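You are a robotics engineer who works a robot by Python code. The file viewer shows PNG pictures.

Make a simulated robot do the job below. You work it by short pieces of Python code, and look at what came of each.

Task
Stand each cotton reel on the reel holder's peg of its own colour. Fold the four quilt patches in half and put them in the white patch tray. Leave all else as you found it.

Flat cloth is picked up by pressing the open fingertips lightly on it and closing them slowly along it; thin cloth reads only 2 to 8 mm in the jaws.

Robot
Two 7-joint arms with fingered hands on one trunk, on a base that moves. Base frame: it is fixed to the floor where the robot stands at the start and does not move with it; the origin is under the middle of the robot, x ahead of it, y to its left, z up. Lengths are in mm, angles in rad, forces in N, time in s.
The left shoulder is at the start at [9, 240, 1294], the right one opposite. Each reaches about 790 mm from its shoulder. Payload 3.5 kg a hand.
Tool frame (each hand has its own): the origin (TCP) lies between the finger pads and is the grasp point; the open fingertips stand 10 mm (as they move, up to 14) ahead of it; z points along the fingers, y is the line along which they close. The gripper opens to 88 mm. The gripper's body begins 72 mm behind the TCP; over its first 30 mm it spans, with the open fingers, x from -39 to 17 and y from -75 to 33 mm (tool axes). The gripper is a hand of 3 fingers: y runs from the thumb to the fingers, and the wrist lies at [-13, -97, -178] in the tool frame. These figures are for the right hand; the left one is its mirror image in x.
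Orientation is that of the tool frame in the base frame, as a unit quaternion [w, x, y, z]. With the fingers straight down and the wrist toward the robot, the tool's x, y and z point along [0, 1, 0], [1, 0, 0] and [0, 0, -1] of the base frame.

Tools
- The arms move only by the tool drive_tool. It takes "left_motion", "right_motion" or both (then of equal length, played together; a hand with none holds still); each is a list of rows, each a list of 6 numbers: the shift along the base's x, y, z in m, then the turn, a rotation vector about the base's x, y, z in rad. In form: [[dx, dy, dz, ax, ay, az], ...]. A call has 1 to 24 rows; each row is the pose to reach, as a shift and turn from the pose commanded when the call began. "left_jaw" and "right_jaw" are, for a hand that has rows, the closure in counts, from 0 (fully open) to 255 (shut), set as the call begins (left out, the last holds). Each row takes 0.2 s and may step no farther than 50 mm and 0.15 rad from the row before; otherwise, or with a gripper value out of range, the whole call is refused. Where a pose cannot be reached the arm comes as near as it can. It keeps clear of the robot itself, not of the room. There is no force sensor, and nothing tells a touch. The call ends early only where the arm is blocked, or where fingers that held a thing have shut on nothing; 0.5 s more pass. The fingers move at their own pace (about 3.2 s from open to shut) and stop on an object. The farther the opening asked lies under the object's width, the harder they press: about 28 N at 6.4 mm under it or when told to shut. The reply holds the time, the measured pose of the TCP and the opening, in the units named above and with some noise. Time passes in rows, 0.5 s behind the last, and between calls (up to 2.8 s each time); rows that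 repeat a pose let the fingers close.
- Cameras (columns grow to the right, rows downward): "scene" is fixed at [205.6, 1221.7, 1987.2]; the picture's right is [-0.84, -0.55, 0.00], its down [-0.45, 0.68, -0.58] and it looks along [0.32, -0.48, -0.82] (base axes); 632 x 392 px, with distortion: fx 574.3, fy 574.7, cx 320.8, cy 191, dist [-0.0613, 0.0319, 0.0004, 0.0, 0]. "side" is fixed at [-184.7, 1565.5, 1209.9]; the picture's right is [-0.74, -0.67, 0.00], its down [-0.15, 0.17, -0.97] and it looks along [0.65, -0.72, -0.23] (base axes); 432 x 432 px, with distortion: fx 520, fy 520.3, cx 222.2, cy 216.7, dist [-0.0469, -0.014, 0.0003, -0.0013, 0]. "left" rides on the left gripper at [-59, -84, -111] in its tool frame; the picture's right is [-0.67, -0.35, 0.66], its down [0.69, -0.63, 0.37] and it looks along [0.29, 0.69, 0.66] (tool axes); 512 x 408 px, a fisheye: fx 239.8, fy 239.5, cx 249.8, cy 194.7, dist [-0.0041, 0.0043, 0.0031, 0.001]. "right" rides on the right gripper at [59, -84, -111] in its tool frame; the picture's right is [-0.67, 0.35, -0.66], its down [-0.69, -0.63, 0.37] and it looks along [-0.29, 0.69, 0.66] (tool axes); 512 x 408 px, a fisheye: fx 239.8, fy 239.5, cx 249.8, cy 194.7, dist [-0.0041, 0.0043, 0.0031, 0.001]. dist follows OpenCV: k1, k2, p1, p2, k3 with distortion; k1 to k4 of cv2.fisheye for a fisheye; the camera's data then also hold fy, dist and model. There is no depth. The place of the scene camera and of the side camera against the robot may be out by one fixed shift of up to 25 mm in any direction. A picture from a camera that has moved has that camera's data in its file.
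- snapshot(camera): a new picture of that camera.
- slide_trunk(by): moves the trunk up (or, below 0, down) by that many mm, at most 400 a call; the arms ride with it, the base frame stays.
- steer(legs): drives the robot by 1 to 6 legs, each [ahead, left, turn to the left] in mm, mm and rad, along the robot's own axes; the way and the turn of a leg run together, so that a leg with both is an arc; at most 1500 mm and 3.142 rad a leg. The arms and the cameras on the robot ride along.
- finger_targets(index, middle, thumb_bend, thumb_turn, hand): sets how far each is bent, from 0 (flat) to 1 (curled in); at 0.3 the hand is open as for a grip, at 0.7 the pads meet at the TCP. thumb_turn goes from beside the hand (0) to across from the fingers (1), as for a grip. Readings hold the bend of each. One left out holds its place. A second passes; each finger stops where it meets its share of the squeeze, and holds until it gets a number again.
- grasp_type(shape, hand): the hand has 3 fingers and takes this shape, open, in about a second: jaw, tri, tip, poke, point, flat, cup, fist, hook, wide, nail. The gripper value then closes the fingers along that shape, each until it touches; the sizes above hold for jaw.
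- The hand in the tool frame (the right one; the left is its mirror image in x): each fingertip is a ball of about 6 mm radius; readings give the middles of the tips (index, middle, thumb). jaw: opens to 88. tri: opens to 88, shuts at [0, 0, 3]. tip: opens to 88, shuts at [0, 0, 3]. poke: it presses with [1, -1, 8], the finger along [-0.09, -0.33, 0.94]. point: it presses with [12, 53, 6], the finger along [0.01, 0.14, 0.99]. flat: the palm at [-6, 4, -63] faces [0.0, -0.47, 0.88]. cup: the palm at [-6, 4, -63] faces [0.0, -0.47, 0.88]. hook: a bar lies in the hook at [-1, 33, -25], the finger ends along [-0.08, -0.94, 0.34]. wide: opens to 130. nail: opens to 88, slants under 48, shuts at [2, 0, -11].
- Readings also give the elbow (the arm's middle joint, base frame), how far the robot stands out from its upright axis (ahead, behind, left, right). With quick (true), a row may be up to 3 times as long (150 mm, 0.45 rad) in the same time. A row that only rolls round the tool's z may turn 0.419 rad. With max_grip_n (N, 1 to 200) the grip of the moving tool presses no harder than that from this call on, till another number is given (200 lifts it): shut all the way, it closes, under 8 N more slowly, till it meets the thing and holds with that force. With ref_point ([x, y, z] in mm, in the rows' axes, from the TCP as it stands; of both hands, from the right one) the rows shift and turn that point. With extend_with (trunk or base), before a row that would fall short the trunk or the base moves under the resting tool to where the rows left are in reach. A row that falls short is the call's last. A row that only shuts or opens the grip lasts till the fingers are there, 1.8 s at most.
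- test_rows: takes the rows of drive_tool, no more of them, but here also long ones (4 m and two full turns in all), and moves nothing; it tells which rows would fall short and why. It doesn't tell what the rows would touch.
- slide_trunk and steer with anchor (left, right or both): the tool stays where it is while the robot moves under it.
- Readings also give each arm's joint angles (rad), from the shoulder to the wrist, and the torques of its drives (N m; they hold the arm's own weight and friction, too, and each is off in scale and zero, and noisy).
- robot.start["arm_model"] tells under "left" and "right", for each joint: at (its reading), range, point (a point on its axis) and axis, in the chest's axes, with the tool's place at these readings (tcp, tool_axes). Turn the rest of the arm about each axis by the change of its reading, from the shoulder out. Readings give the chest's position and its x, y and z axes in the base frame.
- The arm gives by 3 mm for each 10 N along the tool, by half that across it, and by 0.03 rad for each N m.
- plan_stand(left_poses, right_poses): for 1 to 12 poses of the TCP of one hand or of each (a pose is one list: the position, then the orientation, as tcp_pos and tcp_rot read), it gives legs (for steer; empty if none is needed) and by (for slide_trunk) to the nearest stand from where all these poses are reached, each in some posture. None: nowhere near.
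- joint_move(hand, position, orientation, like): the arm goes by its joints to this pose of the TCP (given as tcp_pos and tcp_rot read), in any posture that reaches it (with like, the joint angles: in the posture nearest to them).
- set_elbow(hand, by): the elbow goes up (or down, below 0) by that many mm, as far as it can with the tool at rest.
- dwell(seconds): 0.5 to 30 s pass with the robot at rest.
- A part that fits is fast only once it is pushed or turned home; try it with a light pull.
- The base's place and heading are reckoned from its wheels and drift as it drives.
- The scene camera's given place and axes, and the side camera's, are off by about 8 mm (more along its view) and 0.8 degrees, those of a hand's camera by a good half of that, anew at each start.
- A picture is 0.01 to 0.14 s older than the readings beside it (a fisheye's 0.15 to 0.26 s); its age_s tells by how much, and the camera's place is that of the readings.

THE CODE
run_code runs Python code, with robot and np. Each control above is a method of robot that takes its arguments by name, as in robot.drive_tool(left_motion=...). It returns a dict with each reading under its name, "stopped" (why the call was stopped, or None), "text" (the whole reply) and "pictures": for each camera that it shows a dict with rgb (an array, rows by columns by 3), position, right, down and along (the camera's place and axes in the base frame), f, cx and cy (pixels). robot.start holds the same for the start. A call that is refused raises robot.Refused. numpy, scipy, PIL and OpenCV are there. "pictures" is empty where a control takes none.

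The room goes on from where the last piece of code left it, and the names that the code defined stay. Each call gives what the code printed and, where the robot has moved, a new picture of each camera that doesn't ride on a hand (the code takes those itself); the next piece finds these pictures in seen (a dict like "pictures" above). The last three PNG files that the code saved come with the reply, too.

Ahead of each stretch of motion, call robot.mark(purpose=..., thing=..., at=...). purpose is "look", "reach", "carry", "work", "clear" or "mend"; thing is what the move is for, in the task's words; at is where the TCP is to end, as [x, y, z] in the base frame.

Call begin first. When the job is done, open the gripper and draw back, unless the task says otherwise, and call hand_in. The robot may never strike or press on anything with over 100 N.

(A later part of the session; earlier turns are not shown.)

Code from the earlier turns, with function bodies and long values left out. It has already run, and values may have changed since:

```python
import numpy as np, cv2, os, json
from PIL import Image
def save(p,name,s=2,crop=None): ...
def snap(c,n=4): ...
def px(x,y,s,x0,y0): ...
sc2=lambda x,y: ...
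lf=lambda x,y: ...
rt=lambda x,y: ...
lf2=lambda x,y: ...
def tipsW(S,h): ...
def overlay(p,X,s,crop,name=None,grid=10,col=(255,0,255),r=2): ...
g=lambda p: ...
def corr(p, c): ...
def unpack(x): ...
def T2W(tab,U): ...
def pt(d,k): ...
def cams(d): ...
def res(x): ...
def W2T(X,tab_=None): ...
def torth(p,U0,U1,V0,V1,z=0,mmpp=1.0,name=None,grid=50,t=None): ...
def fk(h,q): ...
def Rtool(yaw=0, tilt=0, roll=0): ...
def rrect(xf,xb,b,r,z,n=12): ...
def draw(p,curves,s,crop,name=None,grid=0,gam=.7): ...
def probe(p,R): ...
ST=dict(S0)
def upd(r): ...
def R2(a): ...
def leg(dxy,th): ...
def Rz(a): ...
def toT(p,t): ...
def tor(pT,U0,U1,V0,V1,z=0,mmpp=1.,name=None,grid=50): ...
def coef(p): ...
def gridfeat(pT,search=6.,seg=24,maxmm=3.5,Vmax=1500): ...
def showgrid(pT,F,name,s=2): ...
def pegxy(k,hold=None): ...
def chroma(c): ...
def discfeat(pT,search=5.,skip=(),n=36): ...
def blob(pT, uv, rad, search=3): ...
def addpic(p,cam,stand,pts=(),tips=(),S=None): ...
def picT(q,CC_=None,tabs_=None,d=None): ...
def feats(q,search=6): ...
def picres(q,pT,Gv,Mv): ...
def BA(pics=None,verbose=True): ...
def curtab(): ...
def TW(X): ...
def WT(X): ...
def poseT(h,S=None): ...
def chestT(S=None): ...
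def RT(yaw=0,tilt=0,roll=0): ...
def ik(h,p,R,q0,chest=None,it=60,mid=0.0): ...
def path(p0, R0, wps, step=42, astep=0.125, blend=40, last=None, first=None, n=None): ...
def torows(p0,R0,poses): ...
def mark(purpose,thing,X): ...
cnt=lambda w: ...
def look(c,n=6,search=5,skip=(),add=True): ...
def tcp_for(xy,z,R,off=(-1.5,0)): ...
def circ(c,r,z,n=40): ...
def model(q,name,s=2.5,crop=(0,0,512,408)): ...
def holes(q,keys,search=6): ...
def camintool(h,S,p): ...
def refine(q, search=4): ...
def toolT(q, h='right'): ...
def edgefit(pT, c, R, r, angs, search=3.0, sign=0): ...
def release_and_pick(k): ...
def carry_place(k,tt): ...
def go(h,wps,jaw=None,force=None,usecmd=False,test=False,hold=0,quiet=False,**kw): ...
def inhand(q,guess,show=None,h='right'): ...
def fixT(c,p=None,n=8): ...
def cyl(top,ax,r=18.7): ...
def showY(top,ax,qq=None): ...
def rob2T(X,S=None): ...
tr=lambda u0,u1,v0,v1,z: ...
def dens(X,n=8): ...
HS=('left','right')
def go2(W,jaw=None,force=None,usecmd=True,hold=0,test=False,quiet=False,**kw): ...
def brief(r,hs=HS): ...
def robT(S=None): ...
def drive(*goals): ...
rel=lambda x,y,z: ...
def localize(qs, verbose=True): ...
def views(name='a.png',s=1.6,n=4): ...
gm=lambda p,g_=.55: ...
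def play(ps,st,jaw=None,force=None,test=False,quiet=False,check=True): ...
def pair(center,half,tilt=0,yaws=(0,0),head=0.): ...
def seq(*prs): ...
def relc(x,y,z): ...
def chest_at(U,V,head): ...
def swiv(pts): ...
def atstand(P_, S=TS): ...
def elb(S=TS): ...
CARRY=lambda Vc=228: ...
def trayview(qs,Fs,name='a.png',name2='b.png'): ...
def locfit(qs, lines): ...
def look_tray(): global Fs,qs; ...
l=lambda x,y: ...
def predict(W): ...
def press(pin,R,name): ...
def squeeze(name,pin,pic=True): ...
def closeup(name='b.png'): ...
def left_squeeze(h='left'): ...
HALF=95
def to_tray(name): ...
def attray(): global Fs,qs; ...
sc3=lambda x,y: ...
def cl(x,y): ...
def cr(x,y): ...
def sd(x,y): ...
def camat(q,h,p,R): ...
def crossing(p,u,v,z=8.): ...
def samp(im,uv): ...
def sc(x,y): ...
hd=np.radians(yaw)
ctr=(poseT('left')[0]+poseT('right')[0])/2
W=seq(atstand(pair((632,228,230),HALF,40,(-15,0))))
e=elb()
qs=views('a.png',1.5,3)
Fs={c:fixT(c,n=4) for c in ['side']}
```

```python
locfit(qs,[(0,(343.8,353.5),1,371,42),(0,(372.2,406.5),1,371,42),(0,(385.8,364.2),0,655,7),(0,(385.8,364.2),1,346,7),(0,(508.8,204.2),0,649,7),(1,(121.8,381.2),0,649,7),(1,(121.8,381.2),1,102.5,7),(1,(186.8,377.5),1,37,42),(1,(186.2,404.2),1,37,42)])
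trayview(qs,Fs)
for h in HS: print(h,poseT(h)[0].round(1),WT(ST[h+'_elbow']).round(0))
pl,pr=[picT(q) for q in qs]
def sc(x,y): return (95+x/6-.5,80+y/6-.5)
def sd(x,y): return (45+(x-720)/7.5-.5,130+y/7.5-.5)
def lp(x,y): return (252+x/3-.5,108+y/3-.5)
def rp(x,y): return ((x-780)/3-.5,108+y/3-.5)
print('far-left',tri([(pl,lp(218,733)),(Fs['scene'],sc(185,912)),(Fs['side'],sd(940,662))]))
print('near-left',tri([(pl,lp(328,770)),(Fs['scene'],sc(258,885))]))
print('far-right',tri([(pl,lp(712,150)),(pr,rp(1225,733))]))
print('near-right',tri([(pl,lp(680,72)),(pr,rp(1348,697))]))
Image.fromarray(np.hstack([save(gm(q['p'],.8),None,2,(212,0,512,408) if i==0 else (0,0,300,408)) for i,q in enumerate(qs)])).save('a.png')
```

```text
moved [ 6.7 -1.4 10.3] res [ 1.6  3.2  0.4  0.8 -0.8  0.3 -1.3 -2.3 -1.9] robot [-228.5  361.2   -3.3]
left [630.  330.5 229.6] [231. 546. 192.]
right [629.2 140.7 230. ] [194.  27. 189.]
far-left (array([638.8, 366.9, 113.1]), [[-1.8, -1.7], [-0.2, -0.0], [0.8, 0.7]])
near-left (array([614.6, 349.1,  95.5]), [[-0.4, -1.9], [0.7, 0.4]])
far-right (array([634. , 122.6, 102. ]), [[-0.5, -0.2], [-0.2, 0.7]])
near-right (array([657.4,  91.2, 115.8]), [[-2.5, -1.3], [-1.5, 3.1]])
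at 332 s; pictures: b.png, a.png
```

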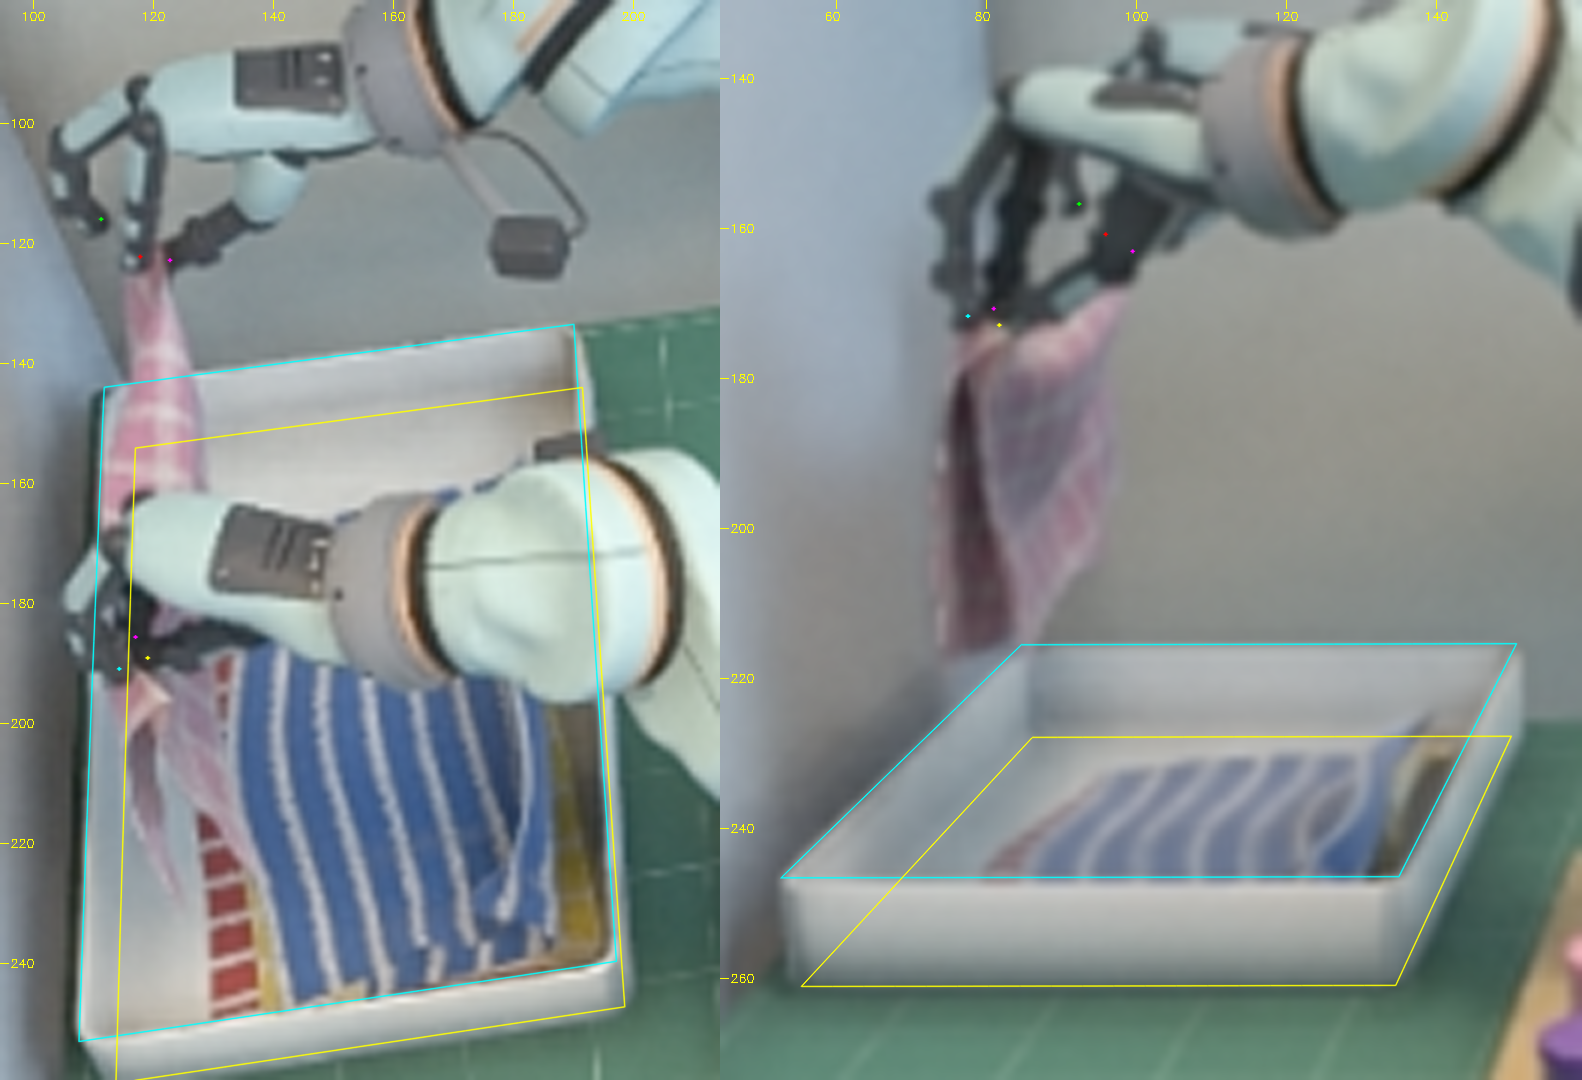

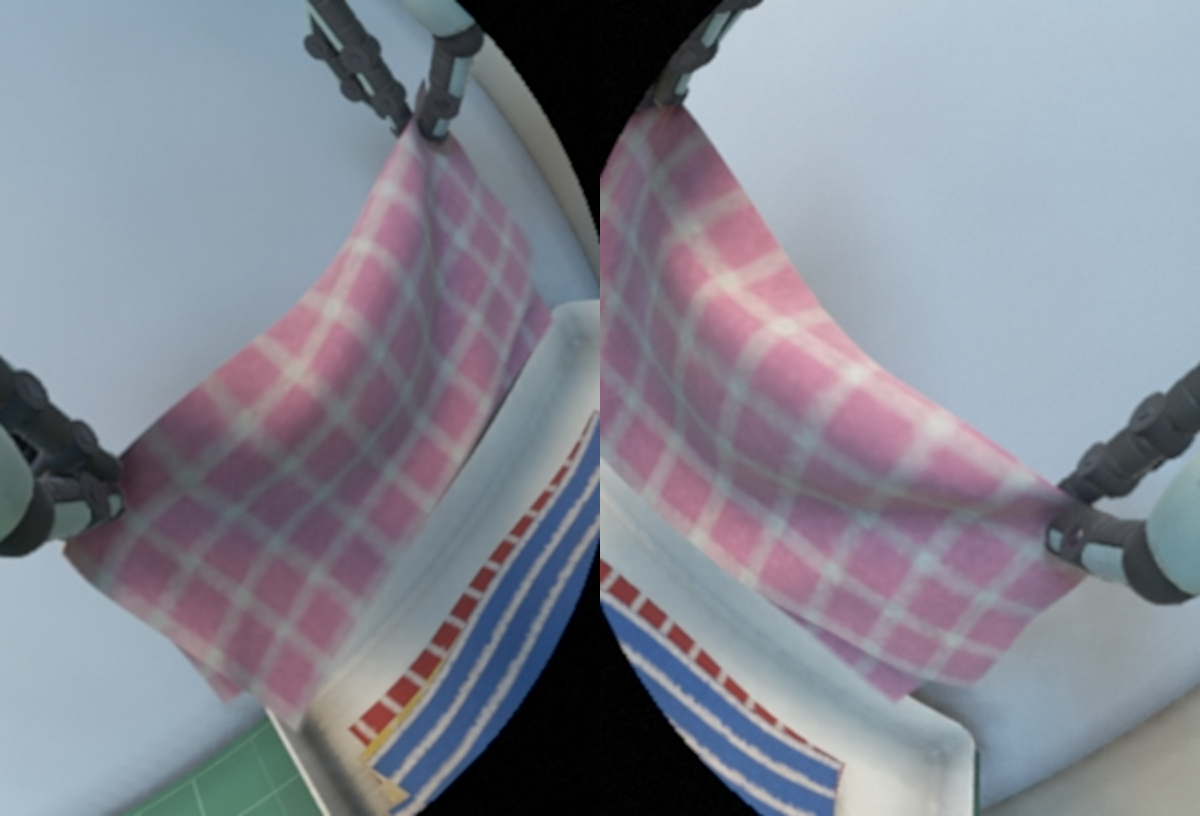

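```python
Vc=217; HF=98
for U0,t,y in [(662,46,-18),(666,50,-20),(664,48,-22),(668,52,-22)]:
    W=seq(pair((U0,Vc,175),HF,t,(y,0)),pair((U0,Vc,146),HF,t,(y,0))); print(U0,t,y); predict(W)
    for h in HS:
        o=ik(h,*W[h][-1],np.array(ST[h+'_joint angles'])); print('   q',o[0].round(2),'wrist',o[2][5].round(0),'cam',(W[h][-1][0]+W[h][-1][1]@[59 if h=='right' else -59,-84,-111]).round(0))
```

```text
662 46 -18
left elbow [232. 525. 156.] err 0.0 margin 0.57
right elbow [197.  29. 141.] err 0.0 margin 0.84
   q [ 1.8  0.3 -0.6  0.6  0.3 -0.5  0.8] wrist [480. 387. 200.] cam [512. 302. 163.]
   q [ 1.7  0.7 -0.7  0.9  0.4 -0.6  0.9] wrist [467. 106. 200.] cam [524. 178. 163.]
666 50 -20
left elbow [232. 528. 149.] err 0.0 margin 0.55
right elbow [196.  31. 131.] err 0.0 margin 0.83
   q [ 1.8  0.3 -0.6  0.6  0.2 -0.4  0.8] wrist [484. 395. 186.] cam [515. 307. 153.]
   q [ 1.6  0.6 -0.6  0.9  0.3 -0.5  1. ] wrist [468. 106. 186.] cam [527. 178. 153.]
664 48 -22
left elbow [233. 531. 155.] err 0.0 margin 0.55
right elbow [196.  29. 136.] err 0.0 margin 0.83
   q [ 1.8  0.3 -0.6  0.6  0.5 -0.4  0.7] wrist [486. 401. 193.] cam [513. 312. 158.]
   q [ 1.6  0.7 -0.7  0.9  0.3 -0.6  1. ] wrist [467. 106. 193.] cam [525. 178. 158.]
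668 52 -22
left elbow [232. 528. 148.] err 0.0 margin 0.53
right elbow [195.  33. 127.] err 0.0 margin 0.82
   q [ 1.8  0.3 -0.6  0.6  0.2 -0.3  0.8] wrist [488. 402. 179.] cam [517. 312. 148.]
   q [ 1.6  0.6 -0.6  0.9  0.2 -0.5  1. ] wrist [468. 106. 179.] cam [529. 178. 148.]
at 332 s; pictures: none, as the robot has not moved
```

```python
mark('carry','pink quilt patch',[549,Vc-HF,34])
W=seq(pair((660,Vc,185),HF,46,(-19,0)),pair((668,Vc,150),HF,48,(-20,0)))
go2(W,step=18,first=8,last=5,blend=20)
print(elb())
look_tray()
Image.fromarray(np.hstack([tor(picT(q),580,740,60,390,7,.42) for q in qs]).astype(np.uint8)).save('c.png')
```

```text
t=335.0 stopped=None
 left [668.2 315.9 150.5] err [0.2 0.9 0.5] 0.004 w=0.0 elbow [226. 522. 166.] q=[1.84, 0.29, -0.6, 0.52, 0.38, -0.39, 0.7]
 right [668.2 119.5 150.1] err [0.2 0.5 0.1] 0.005 w=8.8 elbow [193.  36. 143.] q=[1.66, 0.65, -0.63, 0.84, 0.37, -0.56, 0.91]
{'left': array([224., 511., 166.]), 'right': array([192.,  24., 143.])}
at 335 s; pictures: scene, side, a.png, b.png, c.png
```

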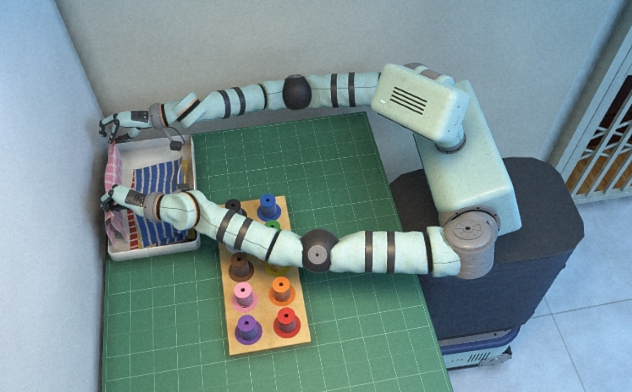

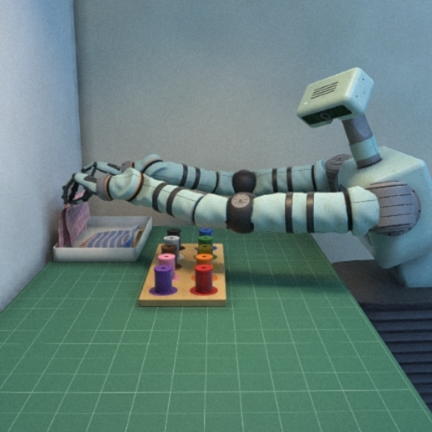

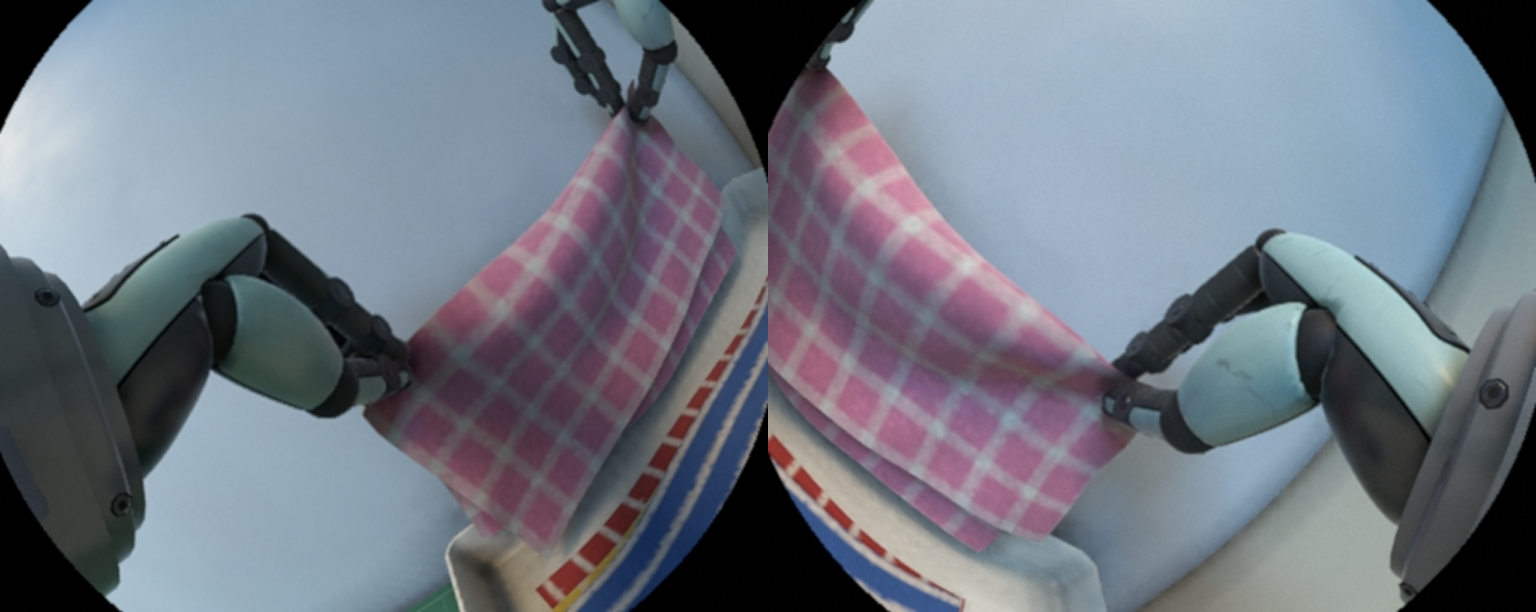

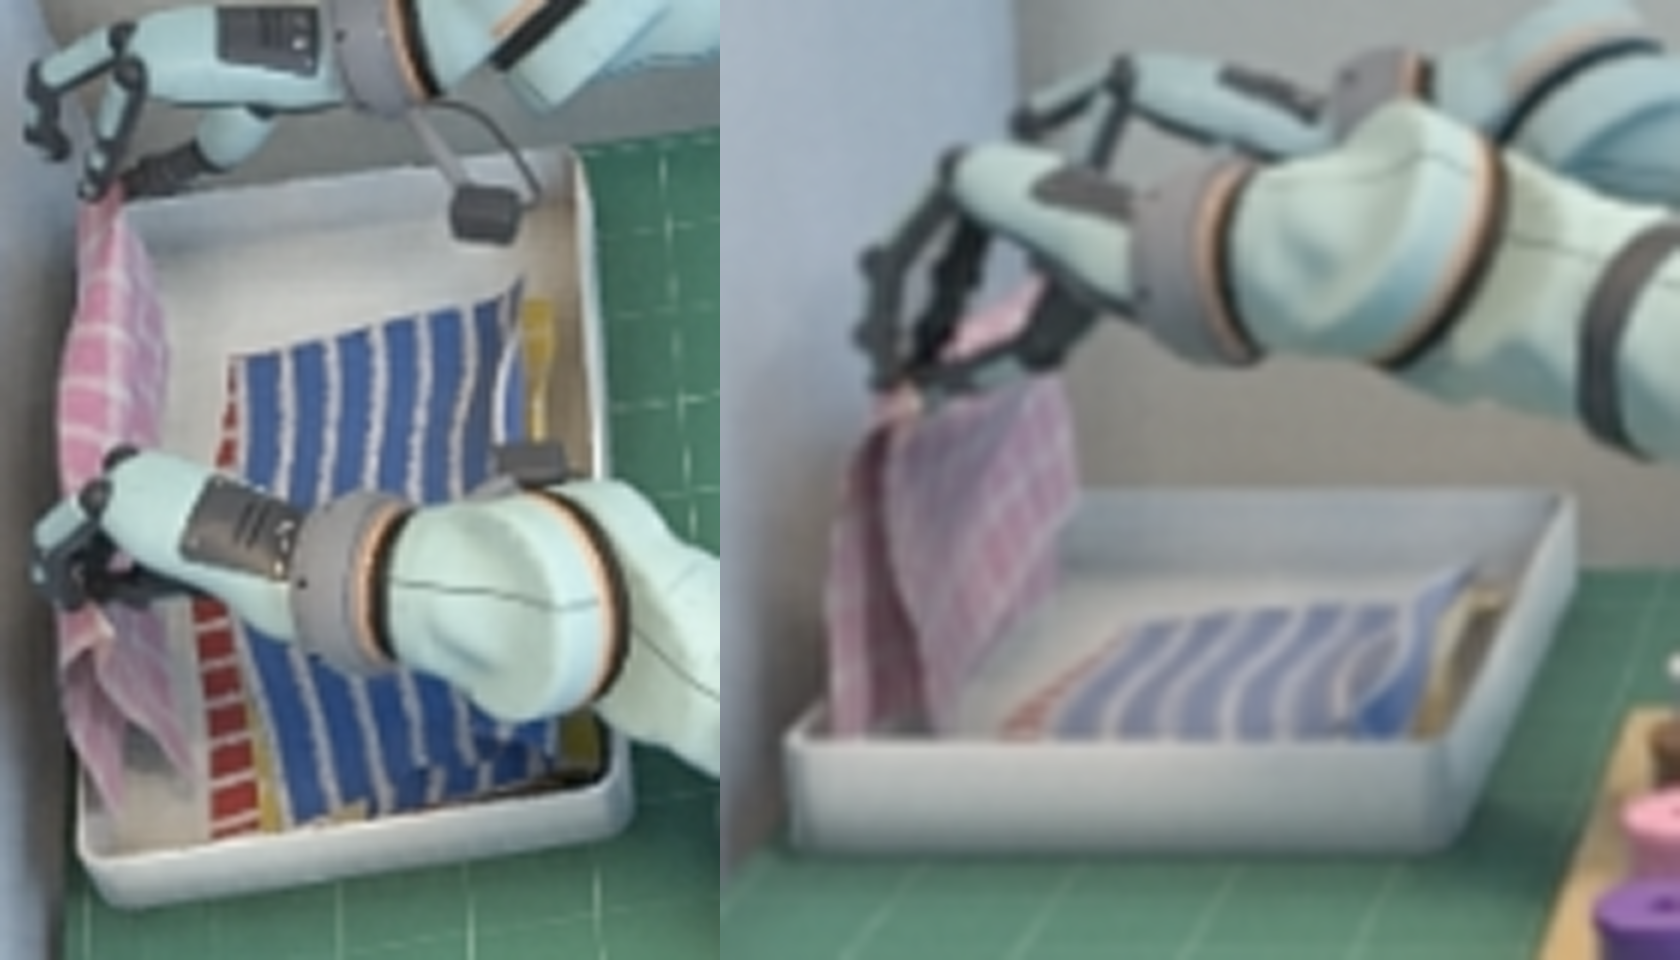

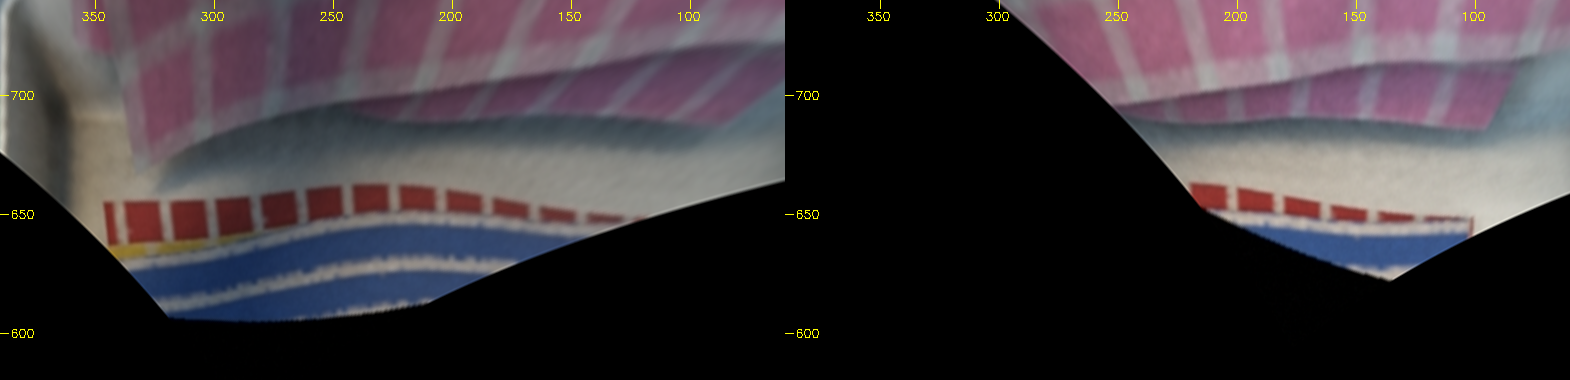

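```python
pl,pr=[picT(q) for q in qs]
lp=lambda x,y:(x/1.5-.5,y/1.5-.5); rp=lambda x,y:((x-768)/1.5-.5,y/1.5-.5)
sc=lambda x,y:(95+x/6-.5,110+y/6-.5)
print('far-left',tri([(pl,lp(490,537)),(Fs['scene'],sc(118,815))]))
print('near-left',tri([(pl,lp(545,556)),(Fs['scene'],sc(195,783))]))
print('far-right',tri([(pl,lp(737,255)),(pr,rp(983,552))]))
print('near-right',tri([(pl,lp(725,195)),(pr,rp(1045,543))]))
Image.fromarray(np.hstack([save(gm(pl,.8),None,4,(290,100,512,400),grid=20),save(gm(pr,.8),None,4,(0,100,222,400),grid=20)])).save('a.png')
```

```text
far-left (array([685.8, 346.7,  33. ]), [[0.0, 0.1], [-0.0, -0.0]])
near-left (array([658.6, 330.1,  20.6]), [[-0.1, -1.4], [0.4, 0.3]])
far-right (array([681.3,  96.9,  12.7]), [[-0.7, -0.2], [-0.3, 0.9]])
near-right (array([669.6,  85.1,  54.1]), [[0.0, 0.0], [0.0, -0.1]])
at 335 s; pictures: a.png
```

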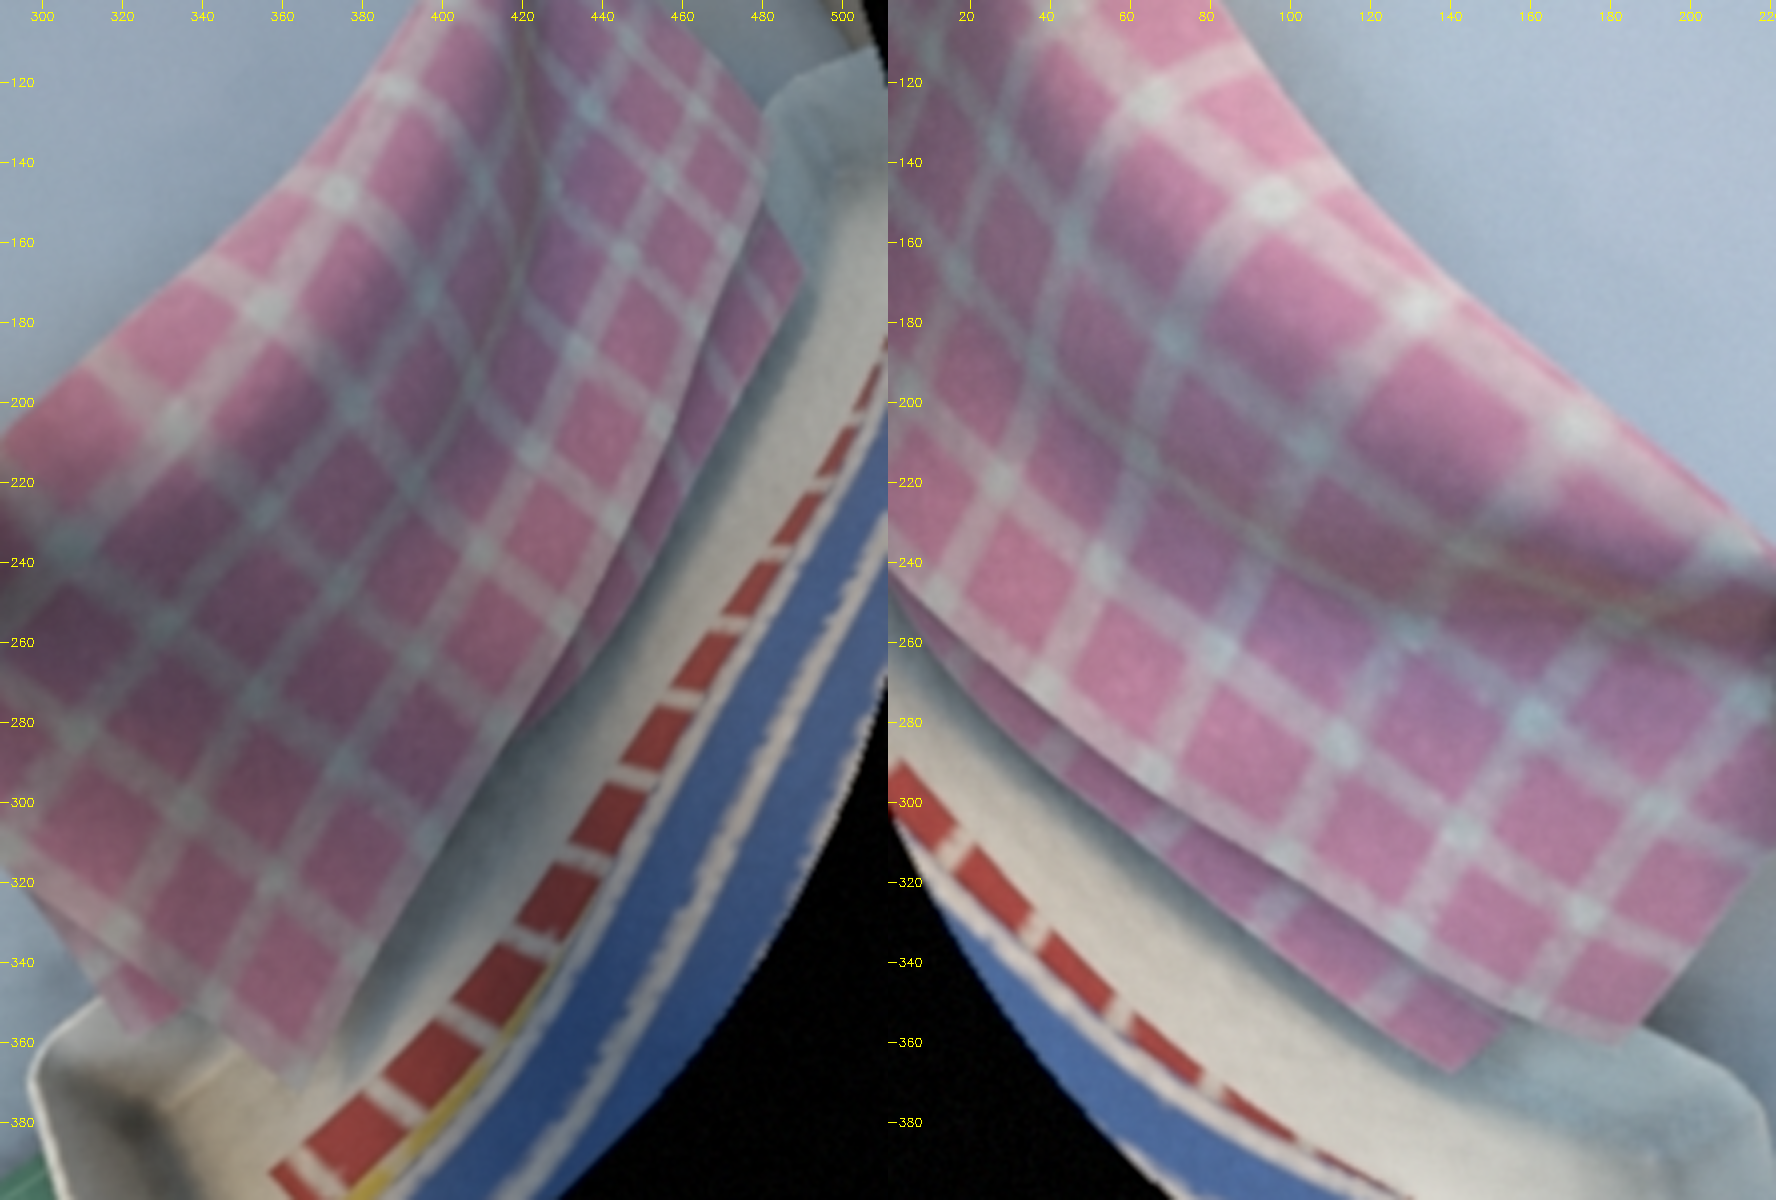

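```python
W=seq(pair((667,Vc,136),HF,47,(-20,0)),pair((642,Vc,124),HF,40,(-17,0)),pair((622,Vc,102),HF,32,(-14,0)))
go2(W,step=12,first=6,last=6,blend=[4,10])
print(elb())
look_tray()
Image.fromarray(np.hstack([tor(picT(q),560,720,60,390,7,.42) for q in qs]).astype(np.uint8)).save('c.png')
```

```text
t=338.1 stopped=None
 left [622.4 315.  101.6] err [ 0.4  0.  -0.4] 0.005 w=0.0 elbow [223. 532. 132.] q=[1.72, 0.28, -0.5, 0.82, 0.48, -0.97, 0.85]
 right [621.7 119.4 101.4] err [-0.3  0.4 -0.6] 0.005 w=8.8 elbow [180.   5. 134.] q=[1.59, 0.74, -0.66, 1.07, 0.75, -0.93, 0.9]
{'left': array([221., 520., 132.]), 'right': array([180.,  -7., 134.])}
at 338 s; pictures: scene, side, a.png, b.png, c.png
```

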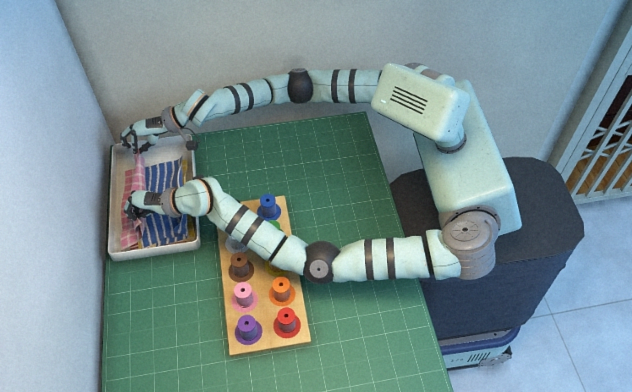

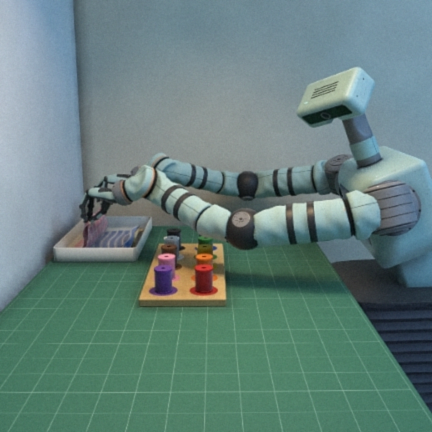

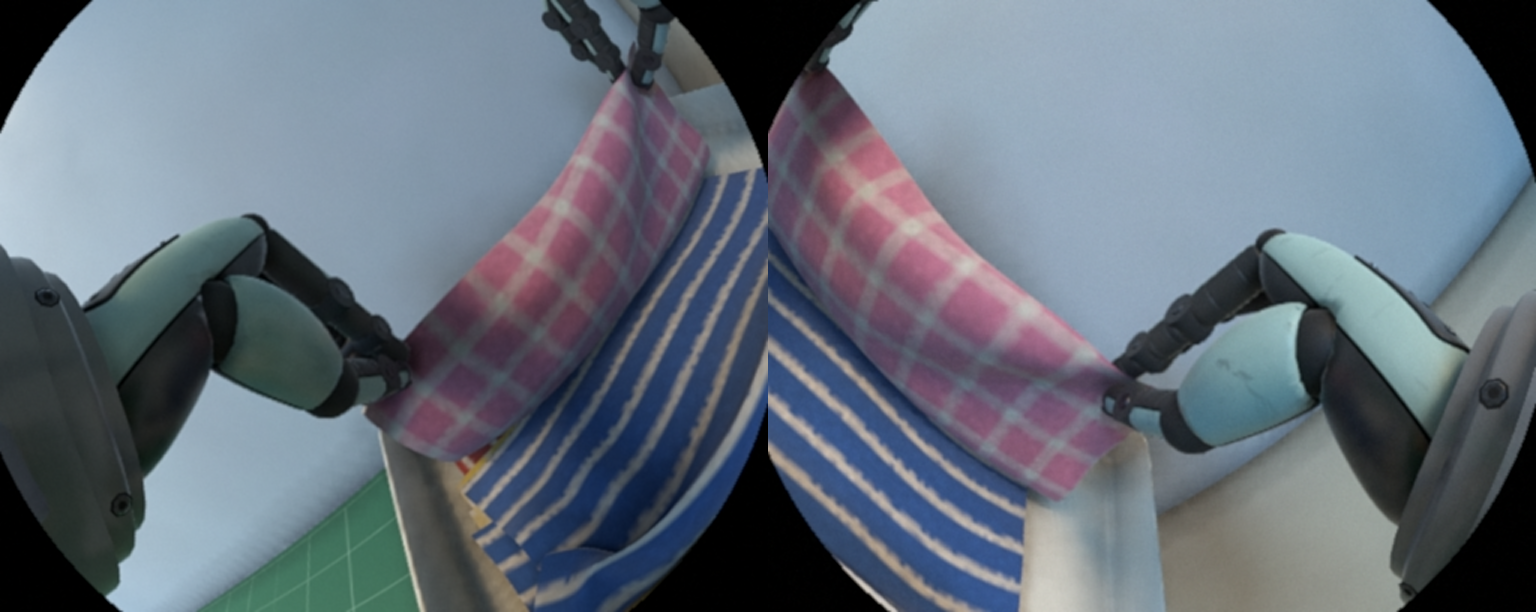

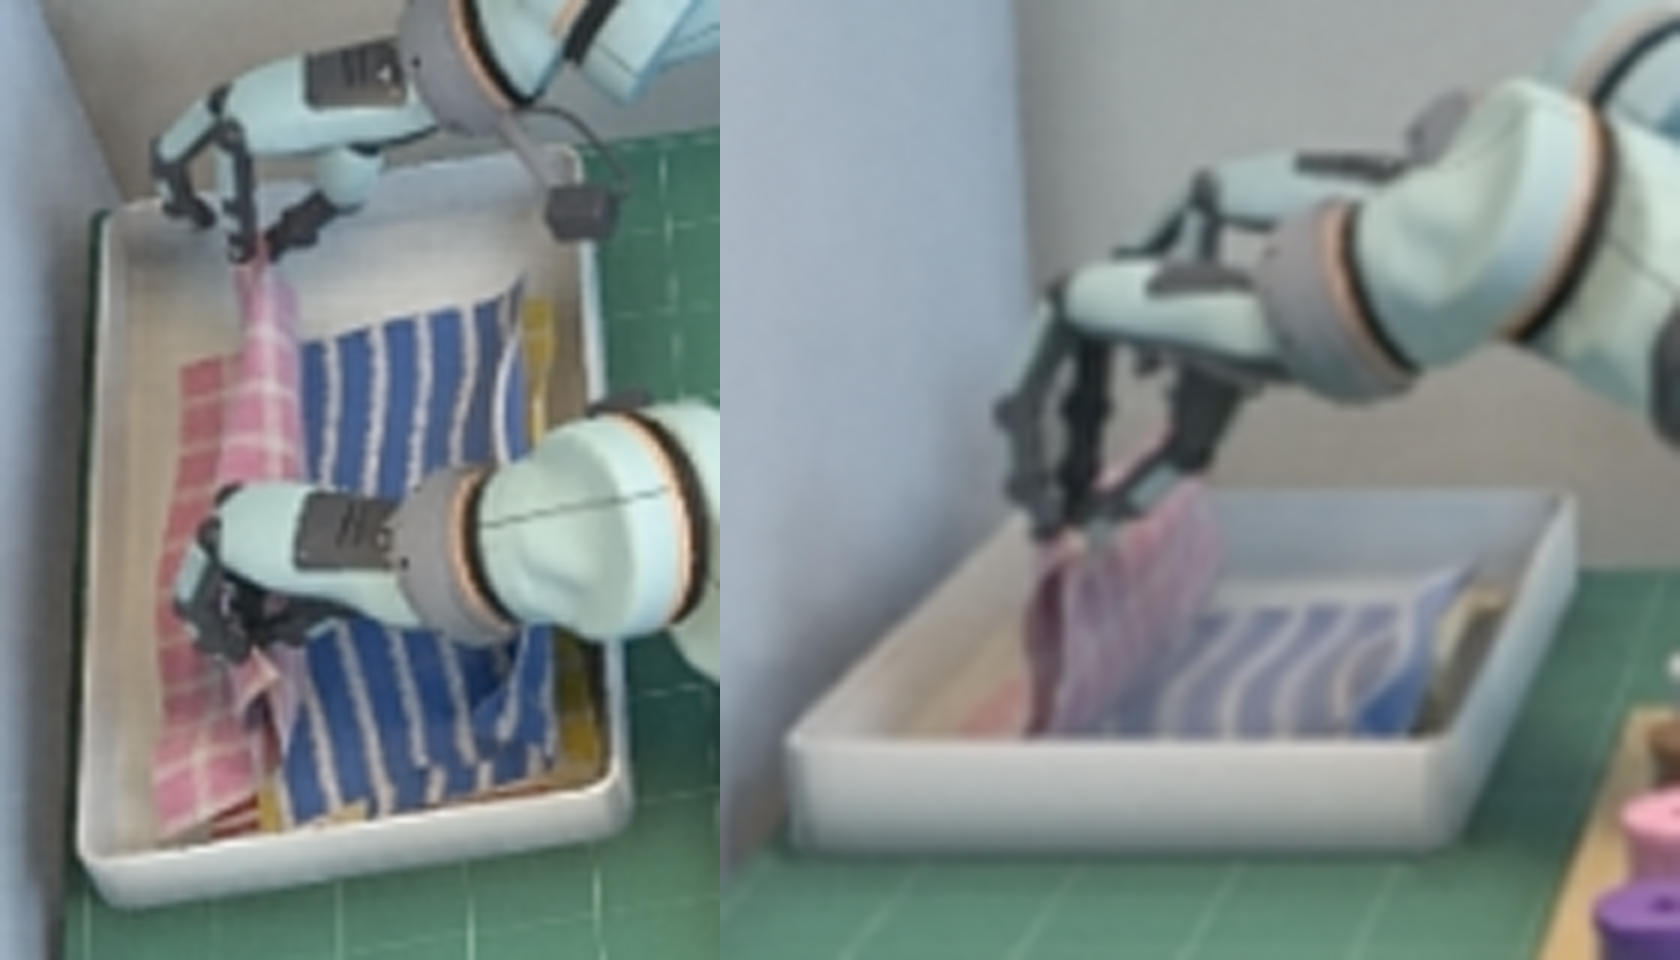

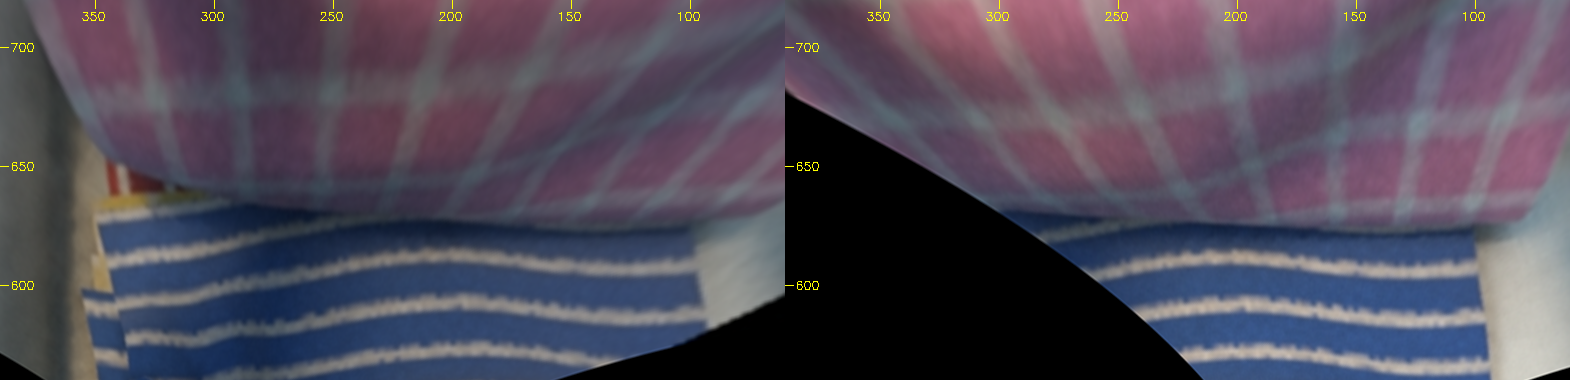

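```python
W=seq(pair((592,Vc,76),HF,19,(-11,0)),pair((566,Vc,48),HF,9,(-9,0)),pair((551,Vc,31),HF,4,(-8,0)))
predict(W)
go2(W,step=15,first=7,last=4,blend=14)
look_tray()
Image.fromarray(np.hstack([tor(picT(q),490,710,60,390,9,.42) for q in qs]).astype(np.uint8)).save('c.png')
```

```text
left elbow [221. 504. 123.] err 0.0 margin 0.58
right elbow [184.   1. 130.] err 0.0 margin 1.05
t=340.4 stopped=None
 left [551.1 315.4  31.1] err [0.1 0.4 0.1] 0.004 w=0.0 elbow [215. 504. 126.] q=[1.72, 0.17, -0.37, 0.79, 0.74, -1.57, 0.99]
 right [551.1 119.2  30.7] err [ 0.1  0.2 -0.3] 0.002 w=8.8 elbow [179.   4. 132.] q=[1.58, 0.74, -0.65, 1.09, 1.22, -1.46, 0.91]
at 340 s; pictures: scene, side, a.png, b.png, c.png
```

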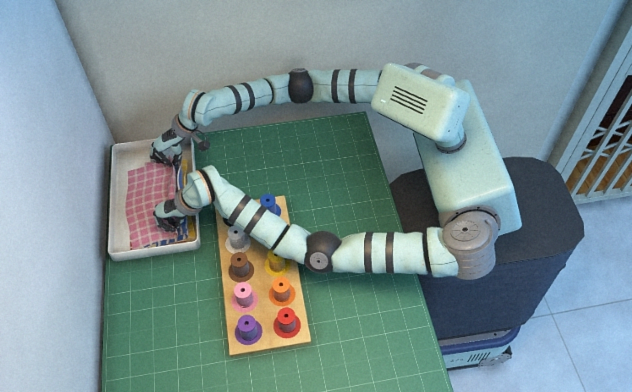

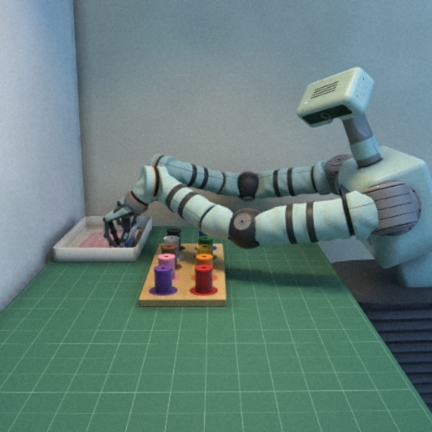

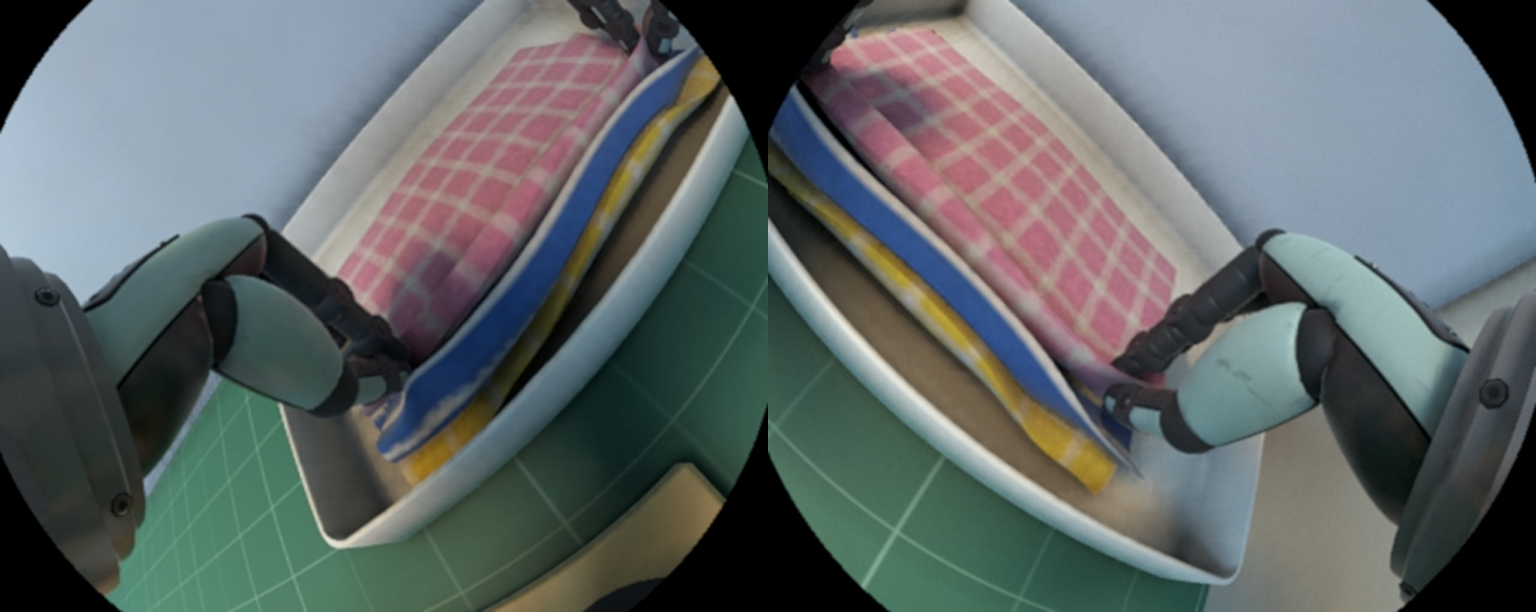

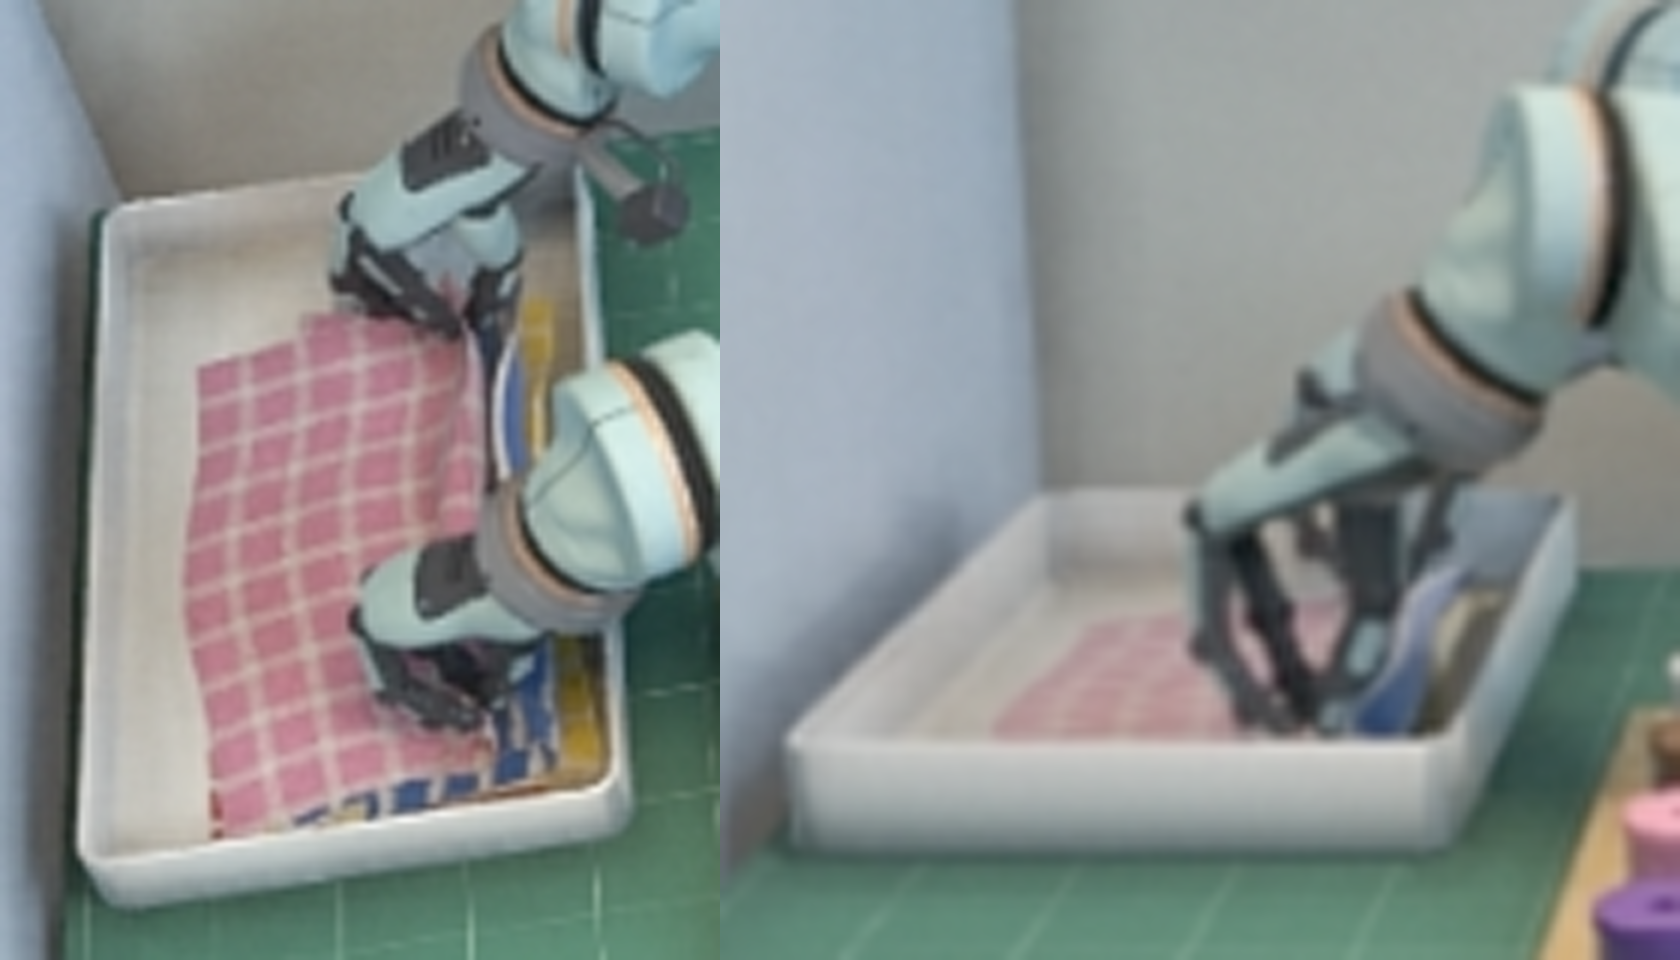

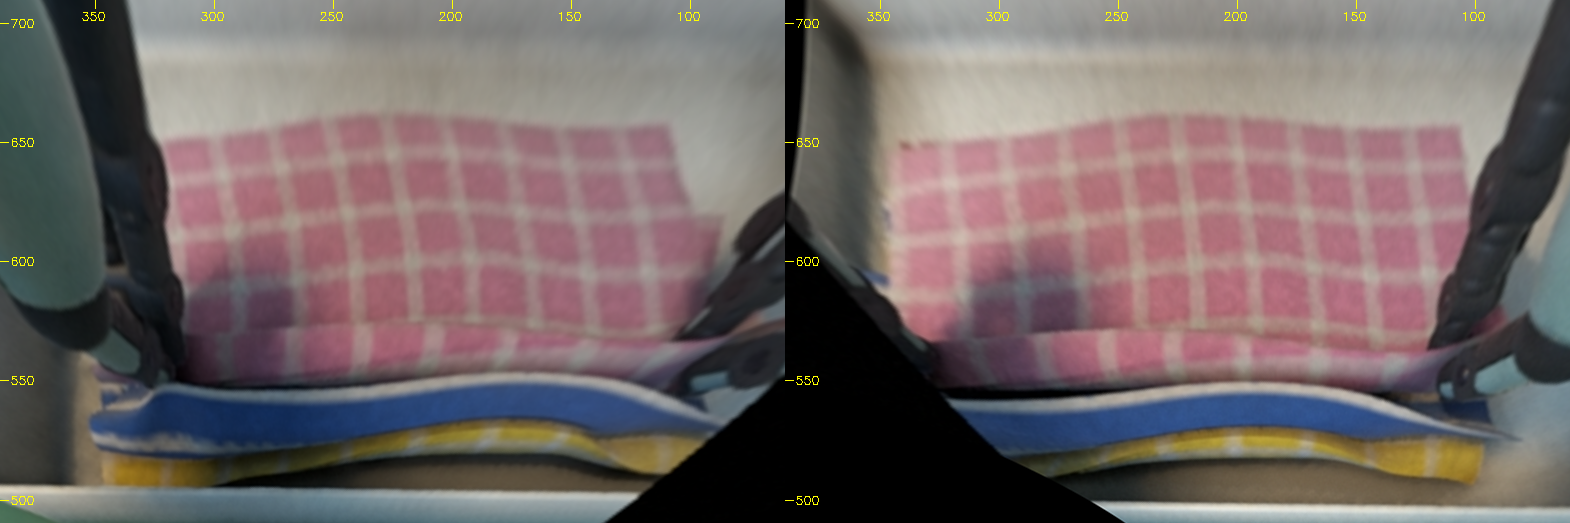

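```python
mark('work','pink quilt patch',[535,Vc-HF,31])
W={'left':[(np.array([551.,Vc+HF,31]),RT(-8,4))],'right':[(np.array([535.,Vc-HF,31]),RT(0,-2))]}
go2(W,step=6,first=4,last=3)
look_tray()
Image.fromarray(np.hstack([tor(picT(q),490,710,60,390,9,.42) for q in qs]).astype(np.uint8)).save('c.png')
sc=lambda x,y:(95+x/6-.5,110+y/6-.5)
```

```text
t=341.7 stopped=None
 left [551.2 315.4  31.3] err [0.2 0.4 0.3] 0.003 w=0.0 elbow [215. 504. 126.] q=[1.72, 0.17, -0.37, 0.79, 0.74, -1.57, 0.99]
 right [534.5 119.   30.6] err [-0.5 -0.  -0.4] 0.003 w=8.8 elbow [181.   5. 137.] q=[1.6, 0.74, -0.64, 1.08, 1.33, -1.6, 0.93]
at 342 s; pictures: scene, side, a.png, b.png, c.png
```

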